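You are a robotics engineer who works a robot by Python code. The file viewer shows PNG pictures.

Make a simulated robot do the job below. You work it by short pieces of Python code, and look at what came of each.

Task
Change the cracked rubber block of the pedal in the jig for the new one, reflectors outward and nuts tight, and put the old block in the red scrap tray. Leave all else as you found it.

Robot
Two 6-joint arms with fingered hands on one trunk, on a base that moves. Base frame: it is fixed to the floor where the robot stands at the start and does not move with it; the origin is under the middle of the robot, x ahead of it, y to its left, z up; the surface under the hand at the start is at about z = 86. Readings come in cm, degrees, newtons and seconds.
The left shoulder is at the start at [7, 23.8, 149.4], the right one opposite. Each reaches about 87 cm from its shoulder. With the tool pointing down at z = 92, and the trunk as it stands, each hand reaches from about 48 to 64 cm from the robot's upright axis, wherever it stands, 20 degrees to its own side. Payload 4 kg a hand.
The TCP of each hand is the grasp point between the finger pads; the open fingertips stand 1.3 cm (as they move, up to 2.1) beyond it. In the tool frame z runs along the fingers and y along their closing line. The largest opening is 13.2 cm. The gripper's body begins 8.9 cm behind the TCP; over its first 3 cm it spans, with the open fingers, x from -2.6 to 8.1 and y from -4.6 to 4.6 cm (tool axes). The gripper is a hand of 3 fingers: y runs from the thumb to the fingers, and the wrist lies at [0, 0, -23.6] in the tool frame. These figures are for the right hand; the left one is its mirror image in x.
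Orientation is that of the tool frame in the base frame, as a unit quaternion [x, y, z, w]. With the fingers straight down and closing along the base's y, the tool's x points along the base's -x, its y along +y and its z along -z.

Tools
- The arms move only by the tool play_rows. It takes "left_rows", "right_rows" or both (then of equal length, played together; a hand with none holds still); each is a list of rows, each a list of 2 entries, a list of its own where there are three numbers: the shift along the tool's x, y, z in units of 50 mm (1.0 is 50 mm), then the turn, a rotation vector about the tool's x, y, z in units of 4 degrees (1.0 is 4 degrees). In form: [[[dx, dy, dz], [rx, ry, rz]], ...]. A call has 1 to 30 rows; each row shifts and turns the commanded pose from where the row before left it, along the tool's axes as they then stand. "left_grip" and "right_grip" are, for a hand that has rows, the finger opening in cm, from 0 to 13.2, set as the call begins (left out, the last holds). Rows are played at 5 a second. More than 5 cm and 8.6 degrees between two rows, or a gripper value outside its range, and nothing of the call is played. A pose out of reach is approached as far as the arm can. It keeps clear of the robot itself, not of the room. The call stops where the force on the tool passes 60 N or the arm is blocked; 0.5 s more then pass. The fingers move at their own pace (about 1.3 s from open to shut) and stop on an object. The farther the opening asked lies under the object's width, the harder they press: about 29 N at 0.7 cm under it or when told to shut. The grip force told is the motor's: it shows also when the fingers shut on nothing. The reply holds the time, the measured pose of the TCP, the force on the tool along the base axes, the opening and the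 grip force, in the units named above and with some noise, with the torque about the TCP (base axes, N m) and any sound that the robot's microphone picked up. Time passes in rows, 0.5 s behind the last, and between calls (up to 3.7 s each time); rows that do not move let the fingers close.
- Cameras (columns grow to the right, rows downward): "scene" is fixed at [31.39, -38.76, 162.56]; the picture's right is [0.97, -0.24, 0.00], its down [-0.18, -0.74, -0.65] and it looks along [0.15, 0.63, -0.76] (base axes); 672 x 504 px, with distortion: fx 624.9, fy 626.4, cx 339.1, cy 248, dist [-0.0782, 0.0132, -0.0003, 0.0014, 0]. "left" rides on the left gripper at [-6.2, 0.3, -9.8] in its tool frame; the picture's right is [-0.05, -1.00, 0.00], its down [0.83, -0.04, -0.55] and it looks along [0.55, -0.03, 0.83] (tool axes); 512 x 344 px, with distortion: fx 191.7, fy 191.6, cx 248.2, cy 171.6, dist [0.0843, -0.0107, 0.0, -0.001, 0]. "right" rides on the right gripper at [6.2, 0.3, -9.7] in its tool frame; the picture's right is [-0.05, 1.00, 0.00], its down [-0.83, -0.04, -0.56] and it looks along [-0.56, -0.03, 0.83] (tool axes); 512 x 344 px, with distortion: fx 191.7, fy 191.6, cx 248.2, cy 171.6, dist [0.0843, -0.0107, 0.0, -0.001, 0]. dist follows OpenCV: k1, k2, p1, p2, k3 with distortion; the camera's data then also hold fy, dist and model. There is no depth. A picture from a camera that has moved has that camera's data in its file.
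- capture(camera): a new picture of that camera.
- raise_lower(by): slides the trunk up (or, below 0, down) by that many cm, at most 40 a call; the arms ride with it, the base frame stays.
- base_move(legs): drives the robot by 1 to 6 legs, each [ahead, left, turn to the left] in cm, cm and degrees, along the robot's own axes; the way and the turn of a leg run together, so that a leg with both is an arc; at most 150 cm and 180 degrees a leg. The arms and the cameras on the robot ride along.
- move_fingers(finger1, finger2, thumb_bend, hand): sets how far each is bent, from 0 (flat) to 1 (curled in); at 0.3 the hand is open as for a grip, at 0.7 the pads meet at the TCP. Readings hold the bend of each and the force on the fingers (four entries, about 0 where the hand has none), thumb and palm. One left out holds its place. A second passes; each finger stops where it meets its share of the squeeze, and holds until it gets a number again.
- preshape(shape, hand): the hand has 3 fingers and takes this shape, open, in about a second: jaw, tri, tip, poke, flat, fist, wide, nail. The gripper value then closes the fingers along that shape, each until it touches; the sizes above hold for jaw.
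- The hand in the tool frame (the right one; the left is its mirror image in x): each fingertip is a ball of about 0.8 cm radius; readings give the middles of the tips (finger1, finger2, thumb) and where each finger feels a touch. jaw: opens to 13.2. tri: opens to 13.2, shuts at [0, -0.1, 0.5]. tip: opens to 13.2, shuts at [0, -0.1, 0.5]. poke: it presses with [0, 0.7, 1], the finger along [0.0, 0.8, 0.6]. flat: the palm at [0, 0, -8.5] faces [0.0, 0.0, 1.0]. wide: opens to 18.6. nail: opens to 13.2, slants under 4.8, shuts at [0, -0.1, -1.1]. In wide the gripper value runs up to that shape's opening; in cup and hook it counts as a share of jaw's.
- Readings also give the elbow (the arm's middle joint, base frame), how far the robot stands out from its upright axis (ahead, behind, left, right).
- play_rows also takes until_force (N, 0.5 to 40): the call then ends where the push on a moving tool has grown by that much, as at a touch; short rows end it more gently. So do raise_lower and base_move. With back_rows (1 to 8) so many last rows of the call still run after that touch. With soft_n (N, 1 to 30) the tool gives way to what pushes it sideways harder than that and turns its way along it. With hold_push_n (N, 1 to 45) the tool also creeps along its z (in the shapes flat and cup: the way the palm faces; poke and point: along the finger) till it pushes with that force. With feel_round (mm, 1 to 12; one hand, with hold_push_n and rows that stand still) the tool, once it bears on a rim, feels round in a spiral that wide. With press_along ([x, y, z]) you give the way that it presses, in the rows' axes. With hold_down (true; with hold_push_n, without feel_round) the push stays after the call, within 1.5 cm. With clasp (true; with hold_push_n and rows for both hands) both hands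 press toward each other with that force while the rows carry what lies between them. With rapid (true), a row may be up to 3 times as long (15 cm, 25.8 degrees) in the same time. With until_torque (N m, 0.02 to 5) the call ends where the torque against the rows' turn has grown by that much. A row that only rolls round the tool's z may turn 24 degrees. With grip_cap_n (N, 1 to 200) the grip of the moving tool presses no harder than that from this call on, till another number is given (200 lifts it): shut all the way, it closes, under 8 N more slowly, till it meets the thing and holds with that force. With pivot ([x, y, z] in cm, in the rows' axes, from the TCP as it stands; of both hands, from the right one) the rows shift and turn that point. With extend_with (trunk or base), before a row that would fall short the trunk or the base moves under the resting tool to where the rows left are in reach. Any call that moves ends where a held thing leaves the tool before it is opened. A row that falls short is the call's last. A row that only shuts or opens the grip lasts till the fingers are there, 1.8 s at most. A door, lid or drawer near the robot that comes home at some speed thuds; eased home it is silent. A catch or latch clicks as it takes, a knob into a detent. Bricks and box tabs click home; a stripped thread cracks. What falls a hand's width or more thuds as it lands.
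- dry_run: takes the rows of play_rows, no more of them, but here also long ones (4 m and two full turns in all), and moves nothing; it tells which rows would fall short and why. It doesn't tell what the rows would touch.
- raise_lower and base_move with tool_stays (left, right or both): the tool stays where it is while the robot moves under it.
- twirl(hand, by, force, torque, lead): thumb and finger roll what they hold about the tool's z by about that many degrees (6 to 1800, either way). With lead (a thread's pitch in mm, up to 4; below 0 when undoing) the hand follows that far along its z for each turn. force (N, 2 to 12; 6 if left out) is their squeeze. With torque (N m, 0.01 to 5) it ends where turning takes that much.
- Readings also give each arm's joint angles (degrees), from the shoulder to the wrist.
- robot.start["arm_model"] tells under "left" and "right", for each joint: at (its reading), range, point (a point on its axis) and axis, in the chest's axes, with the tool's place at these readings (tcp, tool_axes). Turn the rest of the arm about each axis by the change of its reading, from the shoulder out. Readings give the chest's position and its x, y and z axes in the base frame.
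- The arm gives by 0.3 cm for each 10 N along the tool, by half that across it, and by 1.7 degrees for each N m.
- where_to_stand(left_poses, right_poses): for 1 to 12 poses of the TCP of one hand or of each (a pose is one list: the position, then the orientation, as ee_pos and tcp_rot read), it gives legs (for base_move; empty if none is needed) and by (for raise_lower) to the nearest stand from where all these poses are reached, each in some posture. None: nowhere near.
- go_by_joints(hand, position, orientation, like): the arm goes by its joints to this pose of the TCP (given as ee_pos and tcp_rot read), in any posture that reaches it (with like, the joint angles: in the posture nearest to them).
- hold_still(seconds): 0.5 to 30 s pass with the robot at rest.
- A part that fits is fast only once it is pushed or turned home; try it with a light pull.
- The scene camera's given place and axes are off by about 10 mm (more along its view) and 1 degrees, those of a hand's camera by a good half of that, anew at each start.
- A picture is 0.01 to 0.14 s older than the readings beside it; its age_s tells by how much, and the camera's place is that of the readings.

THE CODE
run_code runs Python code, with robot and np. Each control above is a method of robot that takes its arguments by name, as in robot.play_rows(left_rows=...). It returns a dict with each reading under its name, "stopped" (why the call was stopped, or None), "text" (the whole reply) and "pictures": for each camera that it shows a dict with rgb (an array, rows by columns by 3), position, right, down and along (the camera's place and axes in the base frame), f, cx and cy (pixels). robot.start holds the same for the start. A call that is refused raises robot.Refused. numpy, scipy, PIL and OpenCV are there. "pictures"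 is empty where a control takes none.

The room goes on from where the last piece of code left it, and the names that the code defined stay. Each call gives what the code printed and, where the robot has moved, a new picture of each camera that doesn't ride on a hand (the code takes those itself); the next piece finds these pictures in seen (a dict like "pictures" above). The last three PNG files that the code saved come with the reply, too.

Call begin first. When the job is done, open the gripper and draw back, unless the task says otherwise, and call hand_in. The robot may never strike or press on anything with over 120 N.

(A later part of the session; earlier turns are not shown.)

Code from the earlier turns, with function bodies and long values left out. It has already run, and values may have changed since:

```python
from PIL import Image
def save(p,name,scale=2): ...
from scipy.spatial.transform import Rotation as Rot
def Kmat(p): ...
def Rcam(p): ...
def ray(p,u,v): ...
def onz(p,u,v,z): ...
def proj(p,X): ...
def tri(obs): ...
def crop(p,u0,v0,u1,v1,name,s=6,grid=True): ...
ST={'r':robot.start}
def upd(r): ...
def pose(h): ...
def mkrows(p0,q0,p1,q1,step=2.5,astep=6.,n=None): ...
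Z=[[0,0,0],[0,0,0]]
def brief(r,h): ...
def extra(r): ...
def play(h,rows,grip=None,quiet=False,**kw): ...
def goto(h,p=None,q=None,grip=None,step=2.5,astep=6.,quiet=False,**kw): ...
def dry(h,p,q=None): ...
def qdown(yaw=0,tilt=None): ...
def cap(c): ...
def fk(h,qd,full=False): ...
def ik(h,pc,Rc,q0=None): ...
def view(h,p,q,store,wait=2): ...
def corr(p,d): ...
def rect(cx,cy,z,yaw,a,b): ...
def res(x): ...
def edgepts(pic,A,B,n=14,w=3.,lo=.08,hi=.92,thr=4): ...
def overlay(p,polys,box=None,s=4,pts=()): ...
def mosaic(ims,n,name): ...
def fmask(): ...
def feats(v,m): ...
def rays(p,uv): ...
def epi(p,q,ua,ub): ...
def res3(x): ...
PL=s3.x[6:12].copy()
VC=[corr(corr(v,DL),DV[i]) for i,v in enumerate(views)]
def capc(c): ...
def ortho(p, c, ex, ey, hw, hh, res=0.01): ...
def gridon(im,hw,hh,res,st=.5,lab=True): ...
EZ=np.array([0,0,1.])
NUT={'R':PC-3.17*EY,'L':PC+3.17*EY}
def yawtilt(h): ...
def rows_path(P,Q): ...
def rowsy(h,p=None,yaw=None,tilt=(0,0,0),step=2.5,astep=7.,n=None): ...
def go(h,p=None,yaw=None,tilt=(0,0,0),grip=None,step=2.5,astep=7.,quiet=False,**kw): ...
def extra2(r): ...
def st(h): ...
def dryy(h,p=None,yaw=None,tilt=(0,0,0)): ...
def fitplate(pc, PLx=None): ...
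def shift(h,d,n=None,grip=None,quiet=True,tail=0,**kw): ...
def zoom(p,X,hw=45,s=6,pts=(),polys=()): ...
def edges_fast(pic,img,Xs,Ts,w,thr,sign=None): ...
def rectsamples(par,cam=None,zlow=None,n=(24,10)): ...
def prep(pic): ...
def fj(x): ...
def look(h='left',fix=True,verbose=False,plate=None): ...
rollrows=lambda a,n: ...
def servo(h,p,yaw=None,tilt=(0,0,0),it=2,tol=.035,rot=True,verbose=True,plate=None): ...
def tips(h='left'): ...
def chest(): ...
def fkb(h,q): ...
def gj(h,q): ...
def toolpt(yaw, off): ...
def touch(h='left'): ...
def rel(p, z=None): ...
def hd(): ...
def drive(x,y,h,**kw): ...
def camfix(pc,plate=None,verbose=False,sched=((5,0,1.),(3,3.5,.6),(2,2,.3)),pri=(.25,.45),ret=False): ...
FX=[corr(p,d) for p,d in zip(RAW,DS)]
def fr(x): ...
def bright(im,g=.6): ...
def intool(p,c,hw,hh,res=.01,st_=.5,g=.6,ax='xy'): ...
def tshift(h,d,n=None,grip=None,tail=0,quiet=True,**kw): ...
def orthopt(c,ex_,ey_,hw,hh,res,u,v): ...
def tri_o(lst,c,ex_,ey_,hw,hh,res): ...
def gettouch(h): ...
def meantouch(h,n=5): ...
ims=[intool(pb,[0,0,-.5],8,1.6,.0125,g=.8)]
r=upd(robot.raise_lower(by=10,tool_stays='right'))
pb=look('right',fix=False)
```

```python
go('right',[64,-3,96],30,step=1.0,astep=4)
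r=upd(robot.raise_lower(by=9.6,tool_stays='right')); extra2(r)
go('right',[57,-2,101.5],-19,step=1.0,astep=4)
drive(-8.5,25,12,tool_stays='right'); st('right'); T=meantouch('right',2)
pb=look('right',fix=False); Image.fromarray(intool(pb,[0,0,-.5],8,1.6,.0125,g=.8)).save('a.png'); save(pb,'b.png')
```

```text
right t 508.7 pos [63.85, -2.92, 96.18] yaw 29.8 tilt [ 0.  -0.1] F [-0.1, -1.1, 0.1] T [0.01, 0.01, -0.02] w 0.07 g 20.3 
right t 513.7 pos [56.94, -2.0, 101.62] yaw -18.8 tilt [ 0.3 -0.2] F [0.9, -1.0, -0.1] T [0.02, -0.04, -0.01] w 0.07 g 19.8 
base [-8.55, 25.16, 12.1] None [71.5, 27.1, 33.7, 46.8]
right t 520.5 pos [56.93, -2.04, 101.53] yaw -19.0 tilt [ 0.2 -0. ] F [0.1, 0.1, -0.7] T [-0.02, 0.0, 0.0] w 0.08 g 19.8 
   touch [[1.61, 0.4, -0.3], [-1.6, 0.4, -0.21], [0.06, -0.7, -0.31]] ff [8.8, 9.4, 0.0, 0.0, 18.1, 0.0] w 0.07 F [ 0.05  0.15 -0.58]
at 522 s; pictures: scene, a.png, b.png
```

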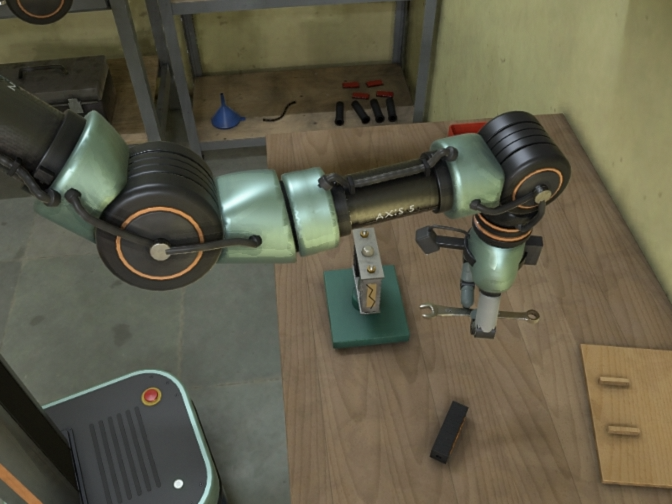

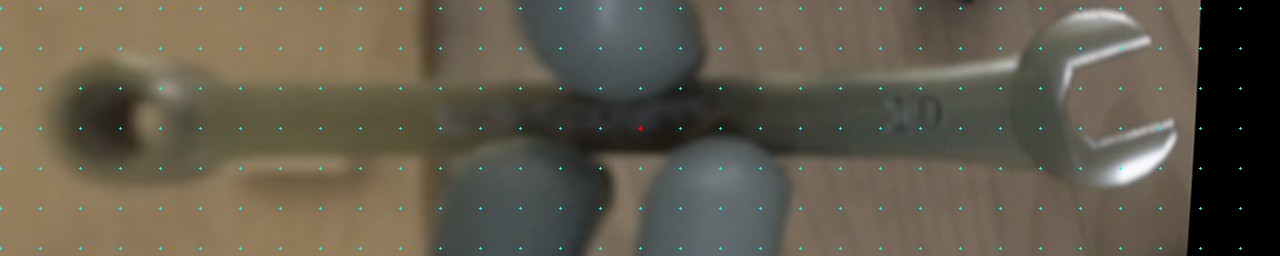

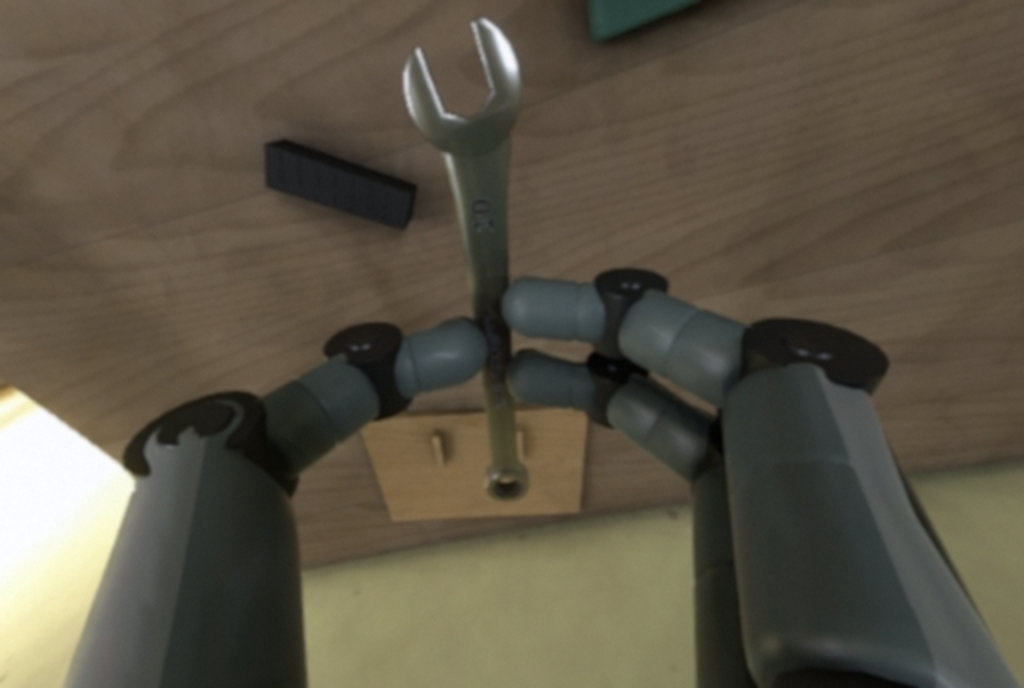

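```python
def hexfit(pics,c,r0=.46,r1=.62):
    out=[]
    for p in pics:
        im=ortho(p,c,[1,0,0],[0,1,0],.8,.8,.01).astype(float); b=np.clip((im[...,0]-im[...,2])/(im[...,0]+im[...,2]+10)-.1,0,.25)
        a=(np.arange(160)+.5)*.01-.8; X,Y=np.meshgrid(a,-a); Rr=np.hypot(X,Y)
        m=Rr<.75; cx,cy=(b*m*X).sum()/(b*m).sum(),(b*m*Y).sum()/(b*m).sum()
        m=(Rr>r0)&(Rr<r1); z=(b*m*np.exp(6j*np.arctan2(Y,X))).sum()/m.sum(); out.append((z,cx,cy))
    zs=np.array([o[0] for o in out])
    return np.degrees(np.angle(zs.sum()))/6,np.round(np.degrees(np.angle(zs))/6,1),np.mean([o[1:] for o in out],0)
for k in 'RL': print(k,hexfit(VC,NUT[k]+[0,0,.35]),hexfit(FX,NUT[k]+[0,0,.35])[::2])
JT=np.array([5.83,-.37,-.3]); JA=16.5
def span_pose(nut,vert,back=0,up=0):
    # vert: direction (deg) in which the jaw opens; returns TCP and yaw
    yaw=vert-JA-180; ax=np.array([np.cos(np.radians(vert)),np.sin(np.radians(vert)),0])
    return nut+[0,0,.25+up]-back*ax-qdown(yaw).apply(JT),yaw
p,yaw=span_pose(NUT['R'],-5+120,0,1.6); print(p,yaw)
go('right',p+[3,-3,.5],yaw,step=1,astep=4); go('right',p,yaw,step=1)
pf=servo('right',p,yaw)
pf=look('right',verbose=True)
ims=[intool(pf,[5.83,-.37,-.5],1.5,1.5,.005,g=.8), intool(pf,[5.83,-.37,pf['tcp'][2]-PL[2]-.4],1.5,1.5,.005,g=.8)]
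mosaic(ims,2,'a.png'); save(pf,'b.png')
```

```text
R (np.float64(-3.769360998420264), array([-16.8,  -2. ,  -9.4,  -2.2,   0.9,  -2.3,  -1.9,  -4.6, -16.4, -12.3,  -2.1,  -0.2]), array([0.02, 0.05])) (np.float64(-2.0244562383268065), array([0.03, 0.08]))
L (np.float64(1.228704337320312), array([-0.7, -5.1, -1.9, 29.1, 12.5, -3.5, -1. , -1.4,  9.2, 11. ,  0.2, -1.7]), array([ 0.02, -0.13])) (np.float64(-1.432170820155412), array([ 0.02, -0.11]))
[ 48.47   3.08 100.29] -81.5
right t 525.7 pos [51.61, 0.03, 100.73] yaw -81.6 tilt [-0.1 -0.2] F [0.0, 0.7, 0.6] T [-0.03, 0.02, 0.0] w 0.07 g 19.9 
right t 527.2 pos [48.47, 3.07, 100.35] yaw -81.7 tilt [0.3 0.3] F [0.6, -0.2, -0.4] T [0.0, 0.02, 0.0] w 0.13 g 20.1 
servo err [0.03 0.03 0.07] [-0.27 -0.22 -0.2 ]
camfix [0.14 0.23 0.11 0.04 0.04 0.12] jig 41 / 52 plate 27 / 27
at 530 s; pictures: scene, a.png, b.png
```

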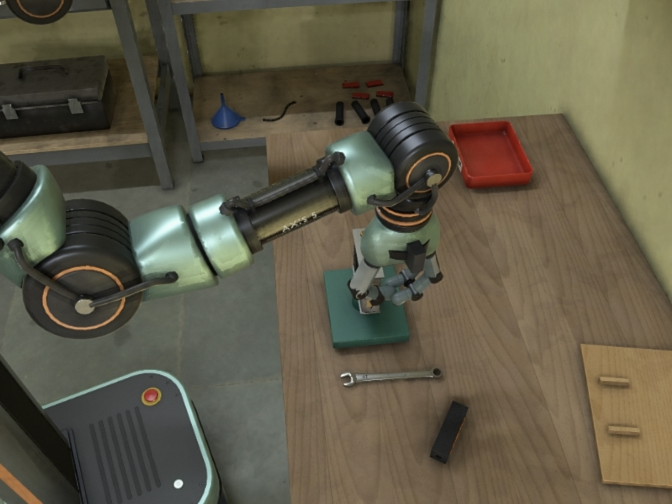

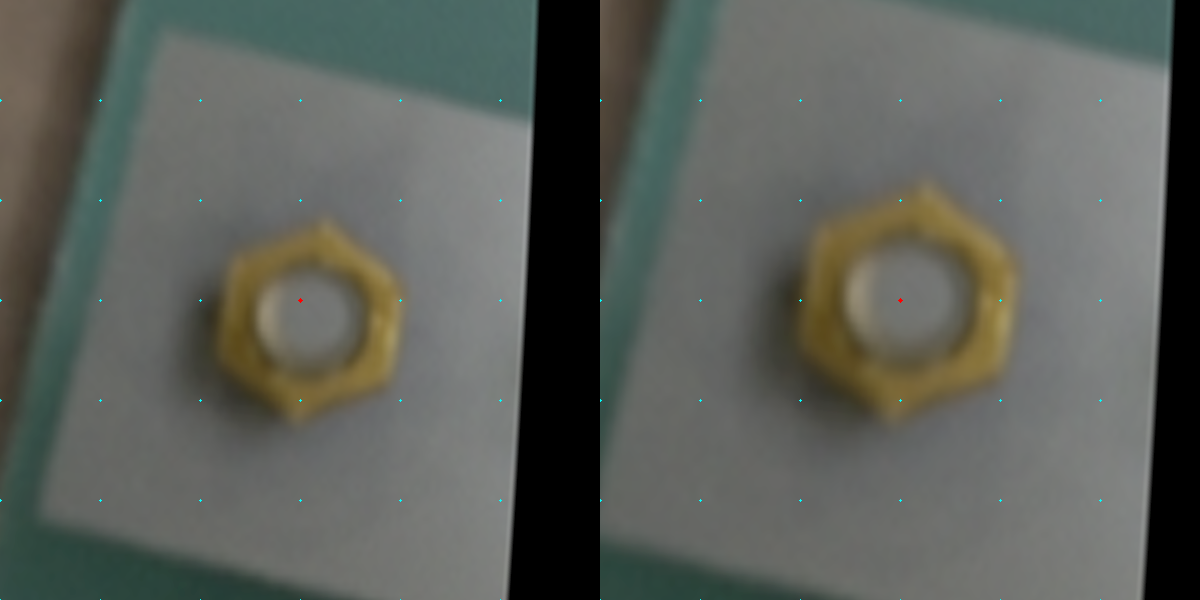

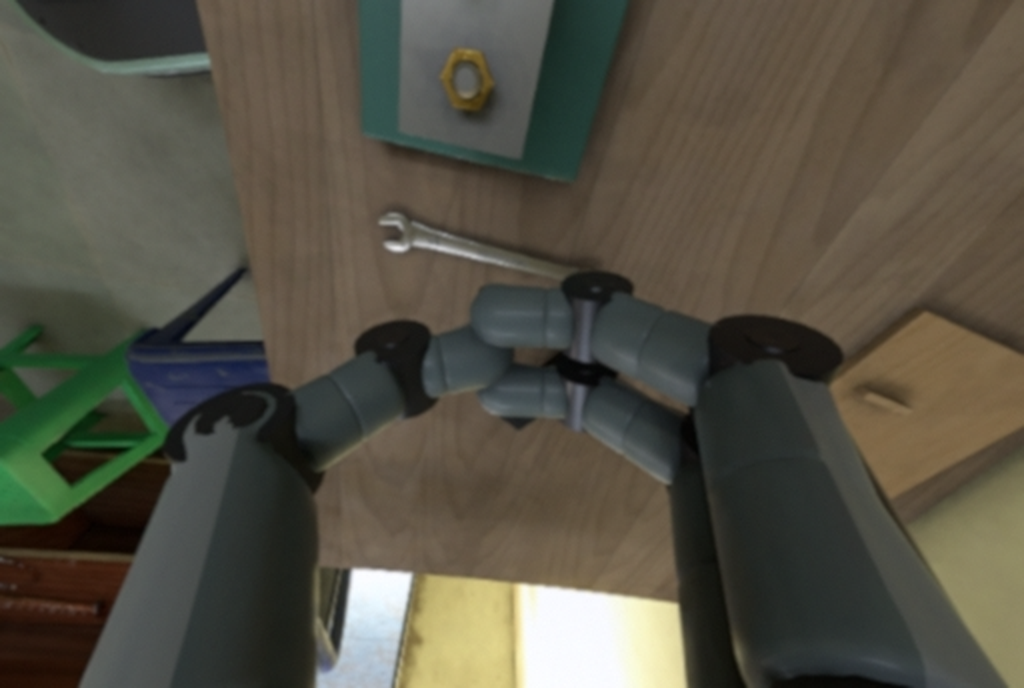

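```python
LOG=[]
def upd(r):
    if 'right_ee_pos' in r: ST['r']=r
    for l in r['text'].split('\n'):
        if l.startswith('heard') or 'left the tool' in l: LOG.append((r.get('time_s'),l)); print('   !!',r.get('time_s'),l)
    return r
print(ST['r']['text'][-300:])
play('right',[Z]*3,4.0,quiet=True)
upd(robot.preshape(shape='jaw',hand='right')); play('right',[Z]*3,13.0,quiet=True)
go('right',[50,-2,104],-81)
pa=look('right',fix=False)
go('right',[50,-2,104],-5)
pb=look('right',fix=False)
mosaic([gridon(bright(ortho(v,[49,-1,86.3],[1,0,0],[0,1,0],10,4,.02),.8),10,4,.02,st=1) for v in (pf,pa,pb)],1,'a.png')
print('nut vertices',hexfit([pf],NUT['R']+[0,0,.35]))
```

```text
low a turn about the tool's z of: [170.0, -170.0]
trunk travel left (down, up): [-93.7, 0.3]
robot x, y, heading: [-8.55, 25.16, 12.1]
stands out: [71.5, 27.1, 33.7, 37.9]
chest position: [-8.39, 25.11, 149.19]
chest axes: [[0.9777, 0.2099, -0.0027], [-0.2099, 0.9777, 0.0002], [0.0026, 0.0004, 1.0]]
right t 536.2 pos [50.04, -2.09, 104.1] yaw -80.6 tilt [0. 0.] F [0.0, -0.1, 0.1] T [0.0, 0.01, 0.0] w 12.9 g 0.0 
right t 538.7 pos [50.04, -1.81, 103.96] yaw -5.0 tilt [-0.1 -0.1] F [-0.1, -0.6, -0.8] T [-0.01, 0.02, 0.0] w 12.9 g 0.2 
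nut vertices (np.float64(-2.252033193356555), array([-2.3]), array([ 0.02, -0.01]))
at 539 s; pictures: scene, a.png
```

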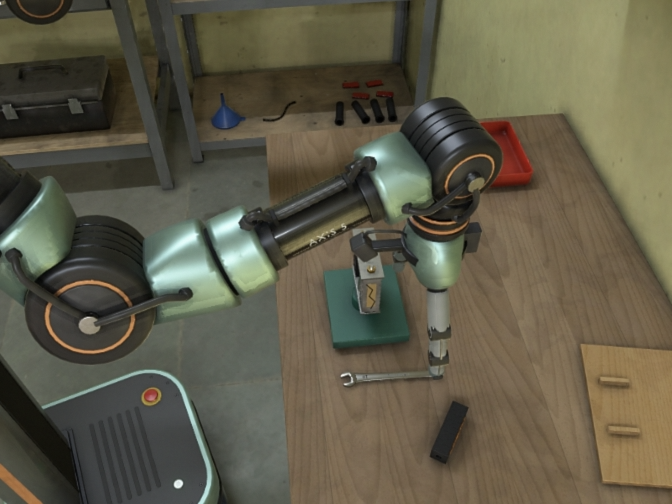

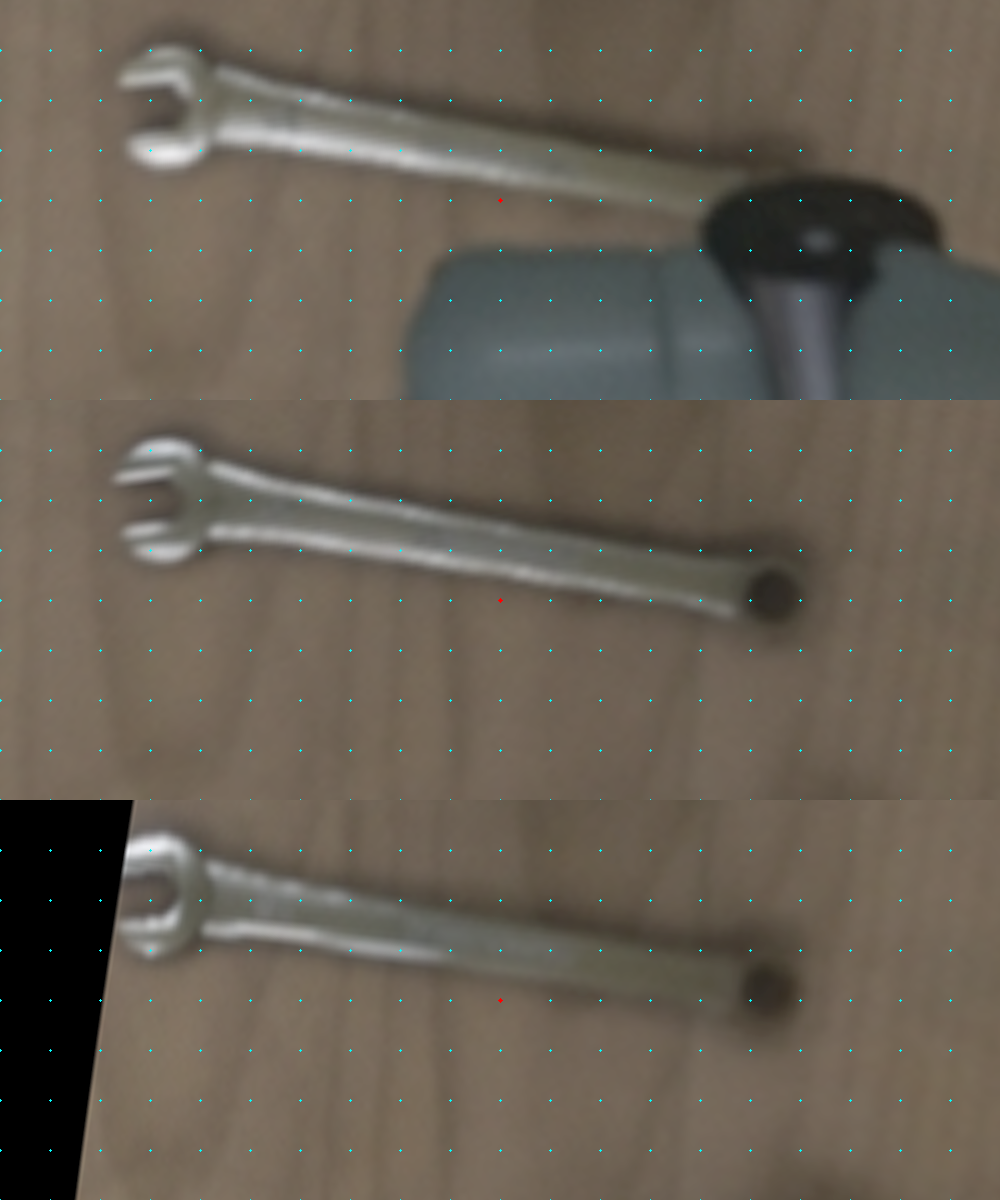

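```python
def qaxes(x,z):
    x=np.array(x,float);z=np.array(z,float);z/=np.linalg.norm(z);x=x-z*(x@z);x/=np.linalg.norm(x)
    return Rot.from_matrix(np.c_[x,np.cross(z,x),z])
def dirv(a): return np.array([np.cos(np.radians(a)),np.sin(np.radians(a)),0.])
def ikb(h,p,q,base,trunk,seeds=None):
    Rb=Rot.from_euler('z',base[2],degrees=True); c=np.array([base[0]+.2,base[1],149.4+trunk]); out=[]
    sg=1 if h=='left' else -1
    for s in seeds or ([15,5,0,80,sg*-70,-70,0],[15,5,0,80,sg*100,70,0],[15,5,0,80,sg*70,-70,0]):
        qq,e=ik(h,Rb.inv().apply(np.array(p)-c),(Rb.inv()*q).as_matrix(),s)
        if e<.1 and not any(np.abs(qq-o).max()<2 for o in out): out.append(np.round(qq))
    return out
def flatq(th,roll=0):  # right hand, flat pinch; th = direction from the grip to the jaw
    z=dirv(th+90)*np.cos(np.radians(roll))-EZ*np.sin(np.radians(roll))
    return qaxes(-dirv(th),z)
print('handover right',ikb('right',[50,-8,94],flatq(-11,30),(-4,0,-11),-12))
print('handover left',ikb('left',[54.6,-9,94],Rot.from_rotvec(-30*dirv(-11),degrees=True)*qdown(-191),(-4,0,-11),-12,[[20,0,0,80,0,-90,-90]]))
for base in ((-14,18,0),(-12,25,0)):
  for k,th in (('R',-19),('R',21),('R',41),('R',81),('L',-79),('L',-49),('L',-19),('L',11)):
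    print(base,k,th,ikb('right',NUT[k]-10*dirv(th)+[0,0,.3],flatq(th),base,-12,[[15,5,0,80,70,-70,0],[15,5,0,80,-70,-70,0]]))
```

```text
handover right [array([ 25.,  -7.,   0.,  62.,  54., -86., -90.]), array([  25.,   -7.,    0.,   62., -126.,   86.,   90.])]
handover left [array([ 36., -11.,   0.,  60.,  21., -93., -82.])]
(-14, 18, 0) R -19 [array([  6.,   6.,   0.,  76.,  98., -73., -98.])]
(-14, 18, 0) R 21 []
(-14, 18, 0) R 41 []
(-14, 18, 0) R 81 []
(-14, 18, 0) L -79 []
(-14, 18, 0) L -49 [array([  -5.,  -20.,    0.,   85.,   81.,  -40., -105.])]
(-14, 18, 0) L -19 [array([  7.,  -2.,   0.,  75.,  90., -71., -98.])]
(-14, 18, 0) L 11 [array([  38.,    4.,    0.,   29.,   88., -104., -114.])]
(-12, 25, 0) R -19 [array([  3.,  16.,   0.,  77., 109., -75., -99.])]
(-12, 25, 0) R 21 []
(-12, 25, 0) R 41 []
(-12, 25, 0) R 81 []
(-12, 25, 0) L -79 []
(-12, 25, 0) L -49 [array([ -10.,  -10.,    0.,   92.,   88.,  -42., -101.])]
(-12, 25, 0) L -19 [array([  4.,   7.,   0.,  79., 100., -73., -97.])]
(-12, 25, 0) L 11 [array([  33.,   11.,    0.,   36.,   92., -109., -112.])]
at 539 s; pictures: none, as the robot has not moved
```

```python
go('right',rel([56,-26,109]),hd())
drive(-4,0,-18)
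gj('left',[22,3,0,92,0,-85,50]) and gj('left',[24,0,0,87,0,-111,-20])
gj('right',[20,12,0,85,45,-85,-90])
st('left'); st('right')
```

```text
right t 541.0 pos [51.65, 11.54, 109.09] yaw 11.7 tilt [-0.1  0.1] F [0.2, 0.7, -0.5] T [0.01, -0.01, 0.0] w 12.9 g 0.1 
base [-4.29, 0.24, -18.2] None [71.5, 26.9, 33.8, 34.4]
left t 546.3 pos [64.14, 5.92, 110.25] rot [0.468, 0.847, 0.074, 0.242] F [-0.7, -1.0, -0.2] T [0.02, 0.02, 0.0] w 2.02 g 0.2 stopped None
[21.3, 3.3, 0.0, 93.5, 0.2, -85.6, 50.0]
left t 548.5 pos [53.79, 6.02, 106.01] rot [0.9, 0.435, -0.001, -0.001] F [-0.6, -0.5, 0.1] T [0.0, -0.01, 0.02] w 2.02 g 0.1 stopped None
[23.5, 0.0, 0.0, 88.2, 0.0, -111.6, -20.2]
right t 550.2 pos [46.03, -36.34, 107.65] rot [0.135, 0.934, 0.253, 0.212] F [0.8, 0.9, 0.0] T [-0.03, 0.0, -0.01] w 12.9 g 0.0 stopped None
[19.6, 12.2, 0.0, 86.0, 45.1, -85.2, -89.5]
left t 550.2 pos [53.83, 6.05, 106.04] yaw -128.2 tilt [0.1 0.1] F [-0.3, -0.1, -0.7] T [-0.05, 0.02, 0.0] w 2.02 g 0.0 
right t 550.2 pos [46.03, -36.34, 107.65] yaw -16.4 tilt [ 25.7 -28.7] F [0.8, 0.9, 0.0] T [-0.03, 0.0, -0.01] w 12.9 g 0.0
at 550 s; pictures: scene
```

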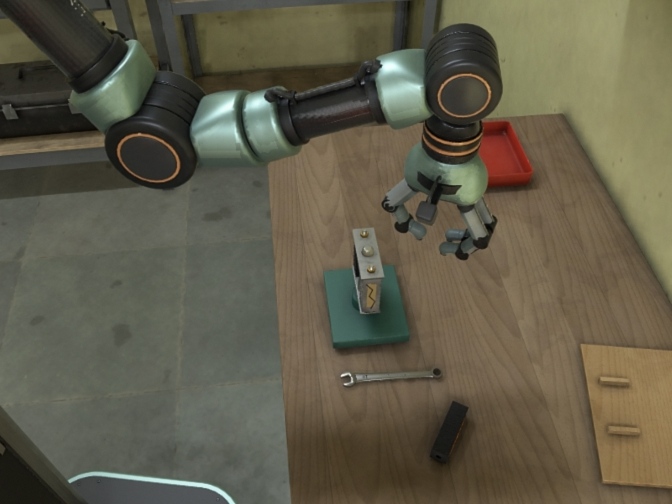

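```python
GP=np.array([42.1,1.0,86.3])-5.2*dirv(171.2)
go('left',[53,-1,104],-9)
r=upd(robot.raise_lower(by=-8,tool_stays='left')) ; extra2(r); print(r['right_ee_pos'],r['right_elbow'],r['left_joint angles'])
go('left',GP+[0,-.5,14],-8.8)
dryy('left',GP+[0,0,-.5],-8.8)
go('left',GP+[0,0,2.5],-8.8,step=1.5,until_force=4); play('left',[Z]*2,quiet=True)
pb=look('left',fix=False); print(pb['tcp']-GP)
Image.fromarray(intool(pb,[0,0,pb['tcp'][2]-86.3],8,3,.0125,g=.8)).save('a.png'); save(pb,'b.png')
```

```text
left t 554.2 pos [52.92, -1.09, 104.12] yaw -8.6 tilt [0.  0.1] F [-0.3, 0.0, 0.2] T [0.0, -0.02, 0.02] w 2.02 g 0.1 
   >> left hand out of reach, approached as far as the arm can: row 1
[46.06, -36.32, 102.19] [5.31, -35.3, 115.22] [28.2, -10.8, 0.0, 86.1, -10.5, -114.3, 100.1]
left t 556.4 pos [51.53, -0.95, 103.17] rot [0.077, 0.997, 0.0, -0.002] F [-0.5, 0.1, -0.4] T [0.0, 0.01, -0.03] w 2.02 g 0.0 stopped None
   >> left hand out of reach, approached as far as the arm can: row 1 (row 1: the arm would meet the robot's body; short by 0.6 cm and 0.0 degrees)
   >> left joints allow a turn about the tool's z of: [270.0, -70.0]
left hand would fall short: row 1, 2, 3, 4, 5, 6, 7, 8, 9, 10, 11, 12, 13, 14, 15 (row 1: the arm would meet the robot's body; short by 0.7 cm and 0.0 degrees; the last pose is in reach with the trunk moved by 5.0 cm; with extend_with the robot looks for a place from which the rows are in reach)
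left t 557.1 pos [51.36, -0.88, 102.74] rot [0.077, 0.997, 0.001, -0.002] F [-0.2, 0.1, -0.2] T [-0.05, 0.03, -0.01] w 2.02 g 0.1 stopped None
   >> left hand out of reach, approached as far as the arm can: row 1 (row 1: the arm would meet the robot's body; short by 1.0 cm and 0.0 degrees)
   >> left joints allow a turn about the tool's z of: [270.0, -70.0]
[ 4.18 -1.13 16.55]
at 558 s; pictures: scene, a.png, b.png
```

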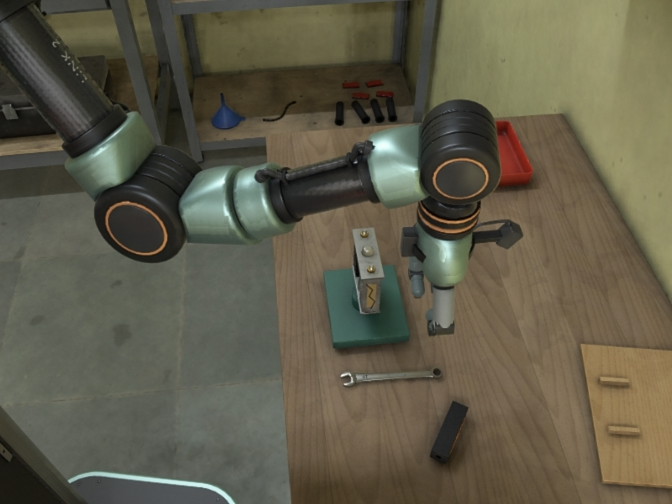

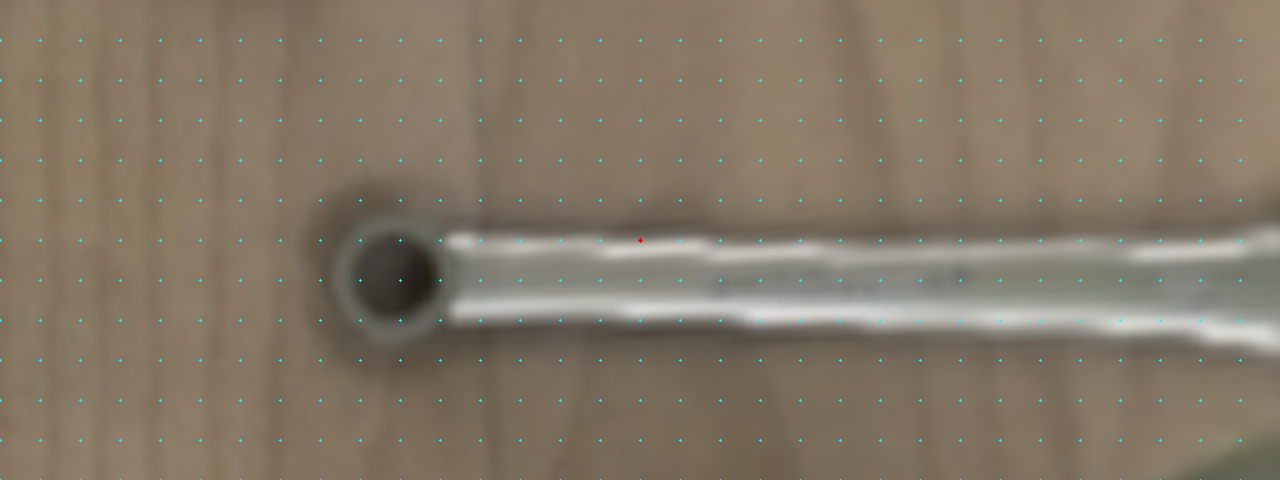

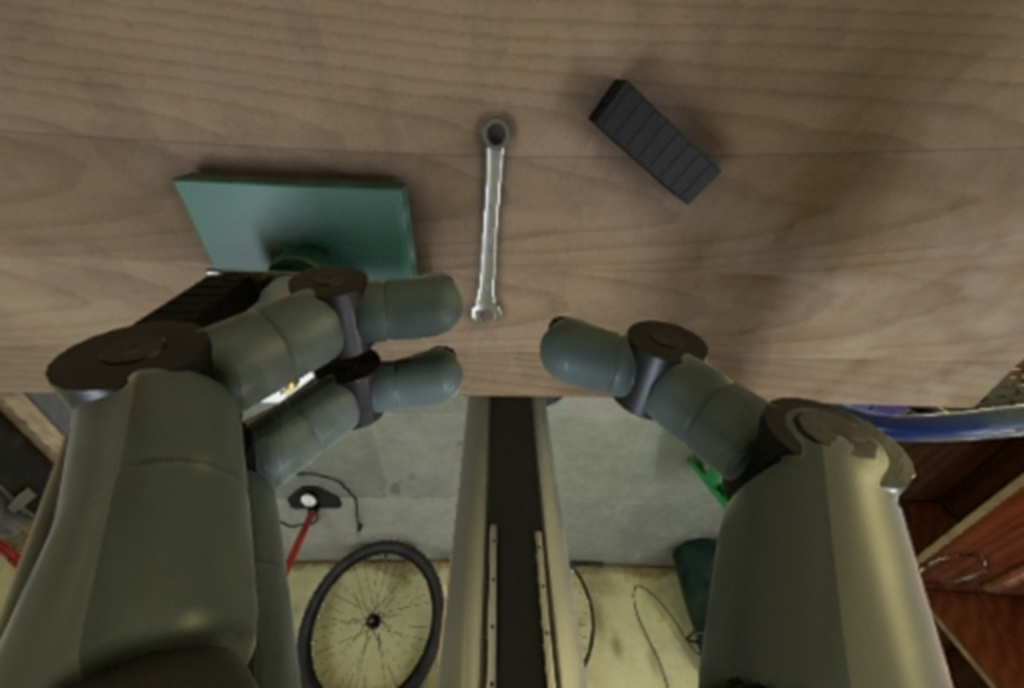

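```python
def tool_on_x(p,u,v,x):
    o,d=ray(p,u,v); o=p['q'].inv().apply(o-p['tcp']); d=p['q'].inv().apply(d); return o+d*(x-o[0])/d[0]
print(tool_on_x(pb,62,177,-2.2),tool_on_x(pb,24,192,-2.2),tool_on_x(pb,165,140,-2.1),tool_on_x(pb,410,212,-1.2),tool_on_x(pb,458,238,-1.2))
drive(-8,-2.5,-18,tool_stays='left'); st('left'); st('right')
dryy('left',GP+[0,-3,-.5],-8.8)
```

```text
[-2.2   5.59 -4.82] [-2.2   5.94 -5.5 ] [-2.1   3.84 -1.8 ] [-1.2  -5.52 -4.52] [-1.2  -6.22 -5.5 ]
base [-8.03, -2.84, -18.2] None [64.6, 26.9, 29.6, 37.1]
left t 559.7 pos [51.44, -0.75, 102.89] yaw -8.8 tilt [0.1 0.2] F [0.2, -0.1, 0.7] T [0.05, -0.03, 0.0] w 2.02 g 0.1 
right t 559.7 pos [42.31, -39.09, 102.19] yaw -16.4 tilt [ 25.7 -28.7] F [-0.5, 0.1, -0.7] T [0.0, -0.03, -0.01] w 12.9 g 0.1 
every row is in reach
at 560 s; pictures: scene
```

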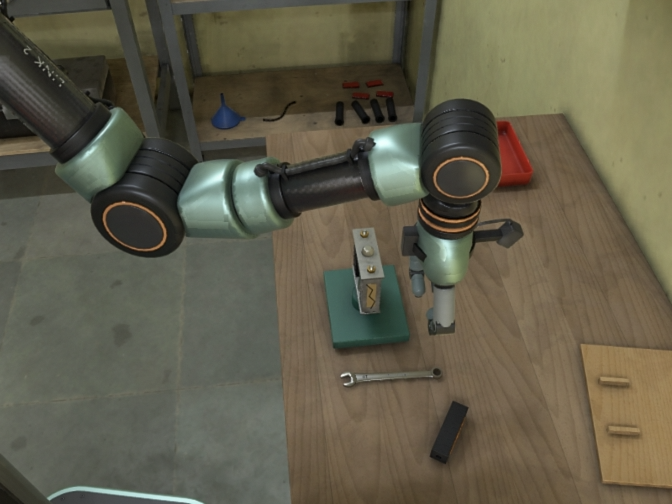

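```python
ny=dirv(81.2)
go('left',GP-1.6*ny+[0,0,14],-8.8,step=1.5,until_force=4)
go('left',GP-1.4*ny+[0,0,1.6],-8.8,step=1.0,until_force=3); play('left',[Z]*2,quiet=True)
pb=look('left',fix=False); print(pb['q'].inv().apply(GP-pb['tcp']))
Image.fromarray(intool(pb,[0,0,pb['tcp'][2]-86.3],8,3,.0125,g=.8)).save('a.png'); save(pb,'b.png')
```

```text
left t 562.2 pos [46.99, -1.29, 100.17] yaw -8.8 tilt [0.1 0.2] F [1.2, -0.3, 1.2] T [0.04, 0.01, 0.02] w 2.02 g 0.1 
left t 567.6 pos [47.0, -1.3, 87.92] yaw -8.8 tilt [-0.  -0.2] F [0.0, -0.7, 0.2] T [-0.02, 0.02, -0.04] w 2.02 g 0.0 
[0.21 1.62 1.76]
at 568 s; pictures: scene, a.png, b.png
```

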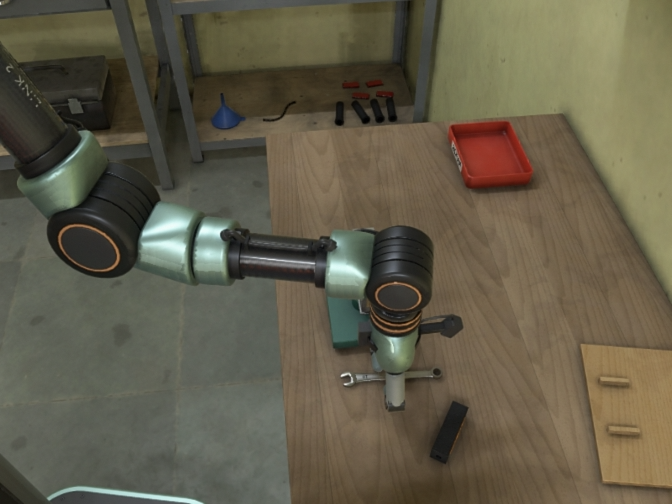

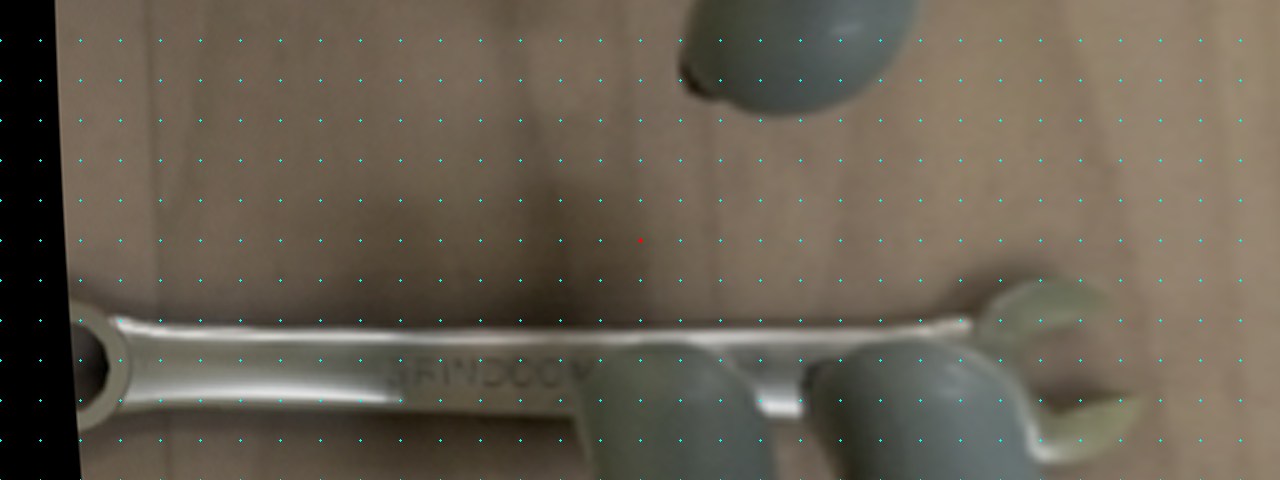

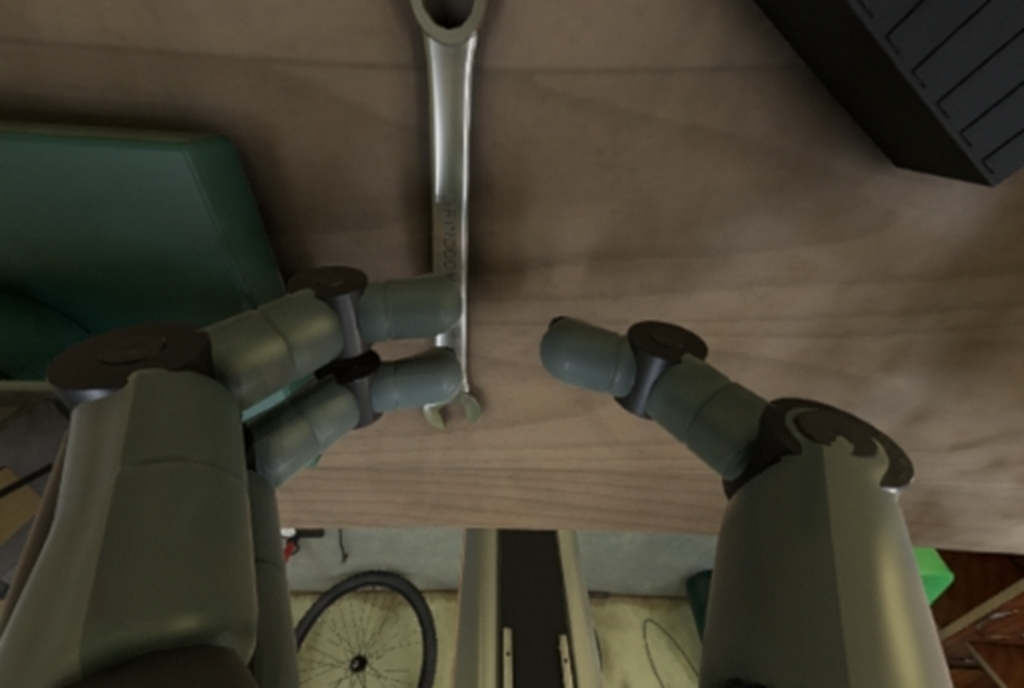

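```python
r=tshift('left',[.1,1.3,0],n=6,until_force=2.5); st('left')
r=tshift('left',[0,0,2.6],n=20,until_force=2.5); st('left'); touch('left'); tips('left')
pb=look('left',fix=False); print(pb['tcp']); ims=[intool(pb,[0,0,-.45],8,2,.0125,g=.8)]
r=play('left',[Z]*10,0.0,grip_cap_n=5,hold_push_n=2,quiet=True); T=meantouch('left',2); tips('left')
pb=look('left',fix=False); ims.append(intool(pb,[0,0,-.45],8,2,.0125,g=.8)); mosaic(ims,1,'a.png')
```

```text
left t 569.8 pos [47.26, 0.02, 88.07] yaw -8.8 tilt [-0.  -0.2] F [0.2, -0.3, 0.2] T [-0.03, -0.02, -0.01] w 2.02 g 0.1 
left t 574.2 pos [47.34, 0.13, 85.75] yaw -8.8 tilt [-0.  -0.2] F [0.1, 0.0, 1.7] T [0.0, -0.03, 0.01] w 2.02 g 0.0 stopped in row 20 (left hand): the force on the tool changed by as much as was asked; the commanded pose now lies on the row's line, as far along as the tool got
    left_touch: [-, -, [-0.03, -1.89, -0.35]]
   tips [[-1.25, 1.8, -1.07], [1.29, 1.88, -1.06], [0.0, -1.88, -1.22]] ff [0.0, 0.0, 0.1, 0.0, 0.5, 0.0] w 2.02 g 0.0 F [0.1, 0.0, 1.7] T [0.0, -0.03, 0.01]
[47.4  -0.2  85.71]
   touch [[-1.18, 0.38, -0.45], [1.19, 0.51, -0.55], [0.12, -0.63, -0.6]] ff [1.7, 2.5, 0.0, 0.1, 5.1, 0.0] w 0.57 F [ 0.34 -0.39  2.54]
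   tips [[-1.2, 0.83, -1.1], [1.2, 0.96, -1.08], [0.05, -1.21, -1.23]] ff [1.7, 2.5, 0.0, 0.1, 5.1, 0.0] w 0.57 g 5.0 F [0.54, -0.47, 2.37] T [-0.05, -0.01, 0.01]
at 578 s; pictures: scene, a.png
```

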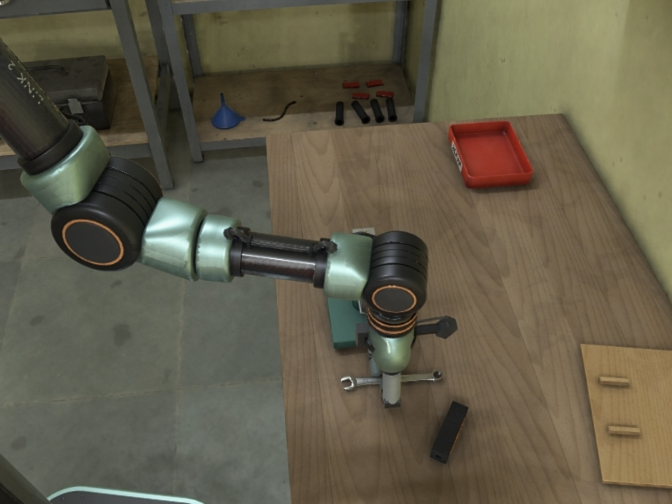

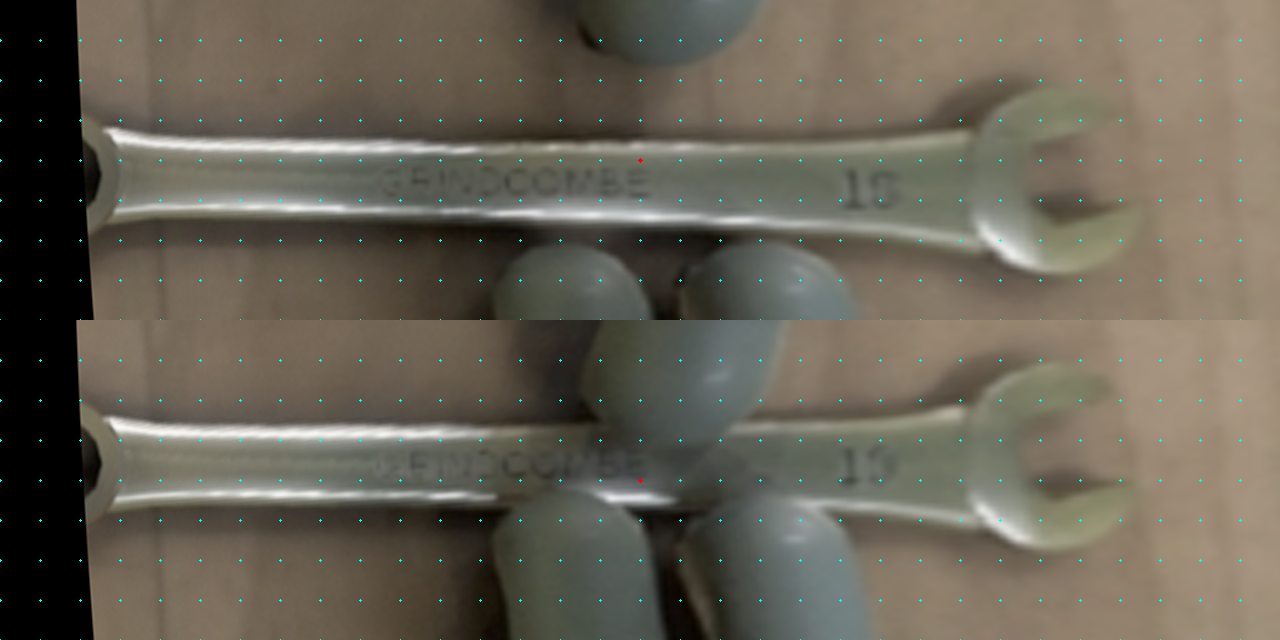

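```python
tshift('left',[0,0,-.12],n=1)
r=tshift('left',[1.0,-3.5,0],n=8,until_force=5); st('left')
play('left',[Z]*4,2.0,quiet=True)
tshift('left',[1.0,0,-.3],n=3,tail=1)
pb=look('left',fix=False); ims=[intool(pb,[0,0,-.15],8,2,.0125,g=.8)]
mosaic(ims,1,'a.png')
TH=-18.
qL=Rot.from_rotvec(-30*dirv(TH),degrees=True)*qdown(TH-180); pL=np.array([48,-18,93.5])
qR=qaxes(qL.apply([-1,0,0]),qL.apply([0,-1,0])); pR=pL+qL.apply([-5.6,.32,-.4])
print(pR,qR.apply([0,0,1]),qR.apply([0,1,0]))
print(ST['r']['chest position'],ST['r']['right_joint angles'])
pw=pR-qR.apply([0,0,7])
r=robot.dry_run(right_rows=mkrows(*pose('right'),pw,qR,n=15)); print(r['text'])
print(ikb('left',pL,qL,(-8,-2.8,-18.2),-12,[[20,0,0,80,0,-90,-90]]),ikb('right',pR,qR,(-8,-2.8,-18.2),-12),ikb('right',pw,qR,(-8,-2.8,-18.2),-12))
```

```text
left t 581.0 pos [45.77, -3.36, 85.82] yaw -8.8 tilt [ 0.1 -0.2] F [-0.3, -0.2, -0.1] T [-0.04, -0.05, 0.01] w 0.42 g 5.1 
[ 42.65 -16.34  94.01] [ 0.27  0.82 -0.5 ] [0.15 0.48 0.87]
[-7.55, -2.94, 143.9] [19.5, 12.2, 0.0, 85.8, 45.1, -85.0, -89.7]
every row is in reach
right fingertips at the last pose, as now bent (base frame): [[40.8, -17.8, 103.7], [43.1, -18.5, 103.7], [39.7, -25.2, 91.0]]
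[array([ 33., -11.,   0.,  65.,  21., -94., -82.])] [array([ 21.,  -8.,   0.,  69.,  53., -88., -89.]), array([  21.,   -8.,    0.,   69., -127.,   88.,   91.])] [array([ 20.,  -0.,   0.,  77.,  60., -94., -84.]), array([  20.,   -0.,    0.,   76., -120.,   94.,   96.])]
at 584 s; pictures: scene, a.png
```

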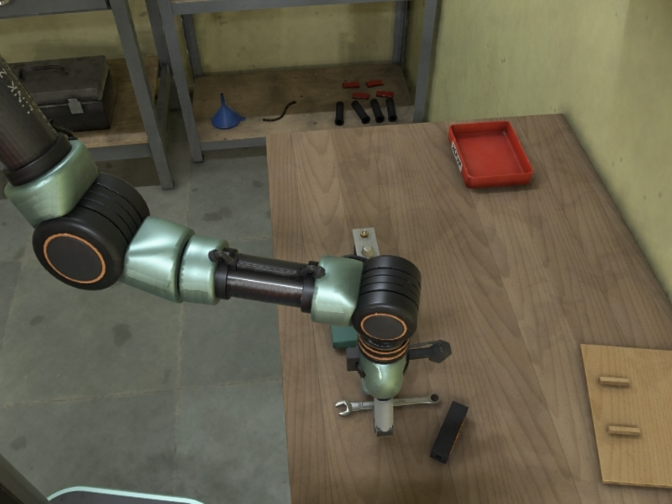

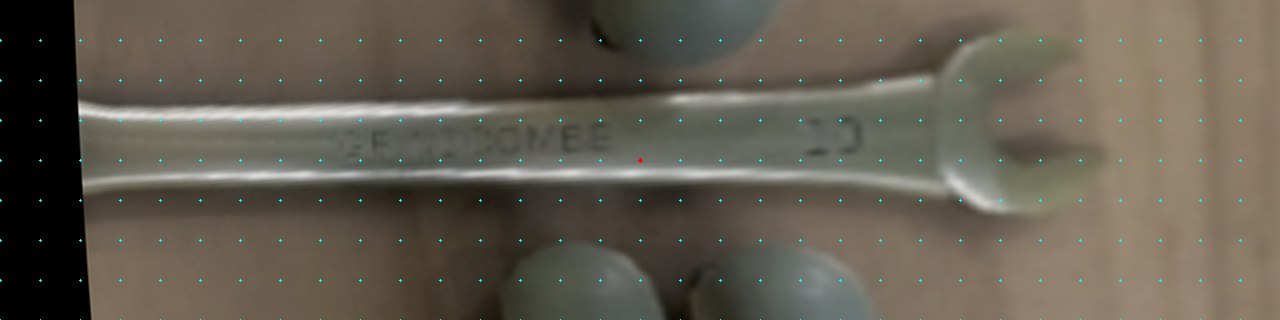

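```python
play('left',[[[.5/5,-.2/5,0],[0,0,-.8/4]]],quiet=True)
pR=pL+qL.apply([-5.3,.32,-.4]); pw=pR-qR.apply([0,0,9])
goto('right',pw+[0,0,4],qR,grip=3.0); goto('right',pw,qR)
print(robot.dry_run(right_rows=mkrows(*pose('right'),pR,qR,n=8))['text'])
def leftpath():
    p0,q0=pose('left'); y0=yawtilt('left')[0]
    P=[p0];Q=[q0]
    for z in np.linspace(p0[2],89.6,5)[1:]: P.append(np.array([p0[0],p0[1],z]));Q.append(q0)
    for t in np.linspace(0,1,25)[1:]: P.append(np.array([p0[0]+(47-p0[0])*t,p0[1]+(-3.5-p0[1])*t,89.6]));Q.append(qdown(y0+(TH-180-y0)*t))
    pa=P[-1]
    for t in np.linspace(0,1,13)[1:]: P.append(pa+(pL-pa)*np.array([t,t,min(1,2*t)]));Q.append(Rot.from_rotvec(-30*min(1,1.3*t)*dirv(TH),degrees=True)*qdown(TH-180))
    return P,Q
P,Q=leftpath()
print(robot.dry_run(left_rows=rows_path(P[::2],Q[::2]))['text'])
```

```text
right t 585.9 pos [40.41, -23.83, 102.55] rot [0.133, 0.857, 0.493, 0.078] F [0.8, 0.6, -0.2] T [0.0, -0.02, -0.02] w 3.35 g 0.0 stopped None
   >> right joints allow a turn about the tool's z of: [250.0, -80.0]
right t 586.9 pos [40.65, -23.86, 98.54] rot [0.137, 0.854, 0.495, 0.08] F [-0.2, 0.2, 0.8] T [-0.02, 0.02, 0.0] w 2.96 g 0.1 stopped None
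   >> right joints allow a turn about the tool's z of: [260.0, -80.0]
every row is in reach
right fingertips at the last pose, as now bent (base frame): [[42.2, -14.6, 95.7], [44.5, -15.3, 95.8], [42.6, -17.2, 91.8]]
left hand would fall short: row 1, 2, 3, 4, 5, 6, 7, 8, 9, 10, 11 (row 1: the arm would meet the robot's body; short by 1.8 cm and 0.0 degrees; another posture of the arm reaches the last pose; with extend_with the robot looks for a place from which the rows are in reach)
left fingertips at the last pose, as now bent (base frame): [[46.5, -18.7, 95.3], [48.8, -19.4, 95.3], [48.7, -15.9, 93.7]]
at 587 s; pictures: scene
```

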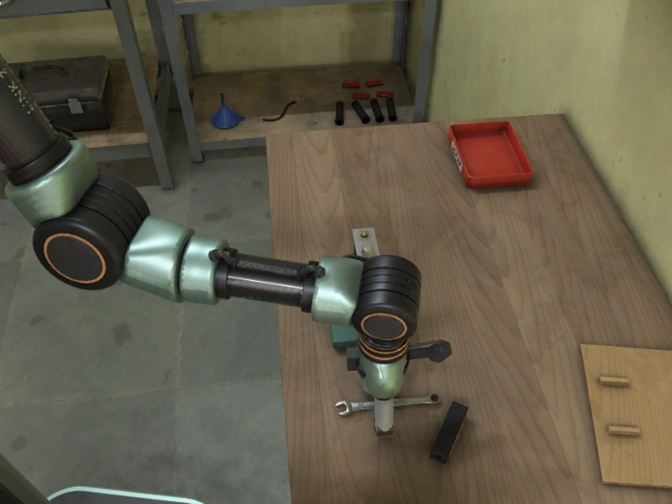

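```python
drive(-11.5,-3.5,-19,tool_stays='both')
r=upd(robot.raise_lower(by=-7,tool_stays='both')); extra2(r); st('left'); print(r['left_joint angles'],r['right_joint angles'],r['right_elbow'])
P,Q=leftpath()
print(robot.dry_run(left_rows=rows_path(P[::2],Q[::2]))['text'])
print(robot.dry_run(right_rows=mkrows(*pose('right'),pR,qR,n=8))['text'])
pb=look('left',fix=False); Image.fromarray(intool(pb,[0,0,-.25],8,2,.0125,g=.8)).save('a.png')
```

```text
base [-11.56, -3.38, -18.6] None [62.2, 26.1, 29.8, 29.4]
left t 590.5 pos [45.28, -3.21, 86.01] yaw -9.1 tilt [ 0.1 -0.2] F [0.0, 0.2, 0.9] T [0.04, 0.03, 0.03] w 1.77 g 0.1 
[21.7, -7.2, 0.0, 76.1, -6.9, -97.5, 101.5] [26.9, -0.9, 0.0, 70.0, 59.8, -93.8, -84.4] [3.84, -33.26, 109.8]
every row is in reach
left fingertips at the last pose, as now bent (base frame): [[46.6, -18.7, 95.3], [48.9, -19.5, 95.3], [48.8, -15.9, 93.6]]
every row is in reach
right fingertips at the last pose, as now bent (base frame): [[42.3, -14.5, 95.6], [44.6, -15.2, 95.7], [42.7, -17.1, 91.7]]
at 591 s; pictures: scene, a.png
```

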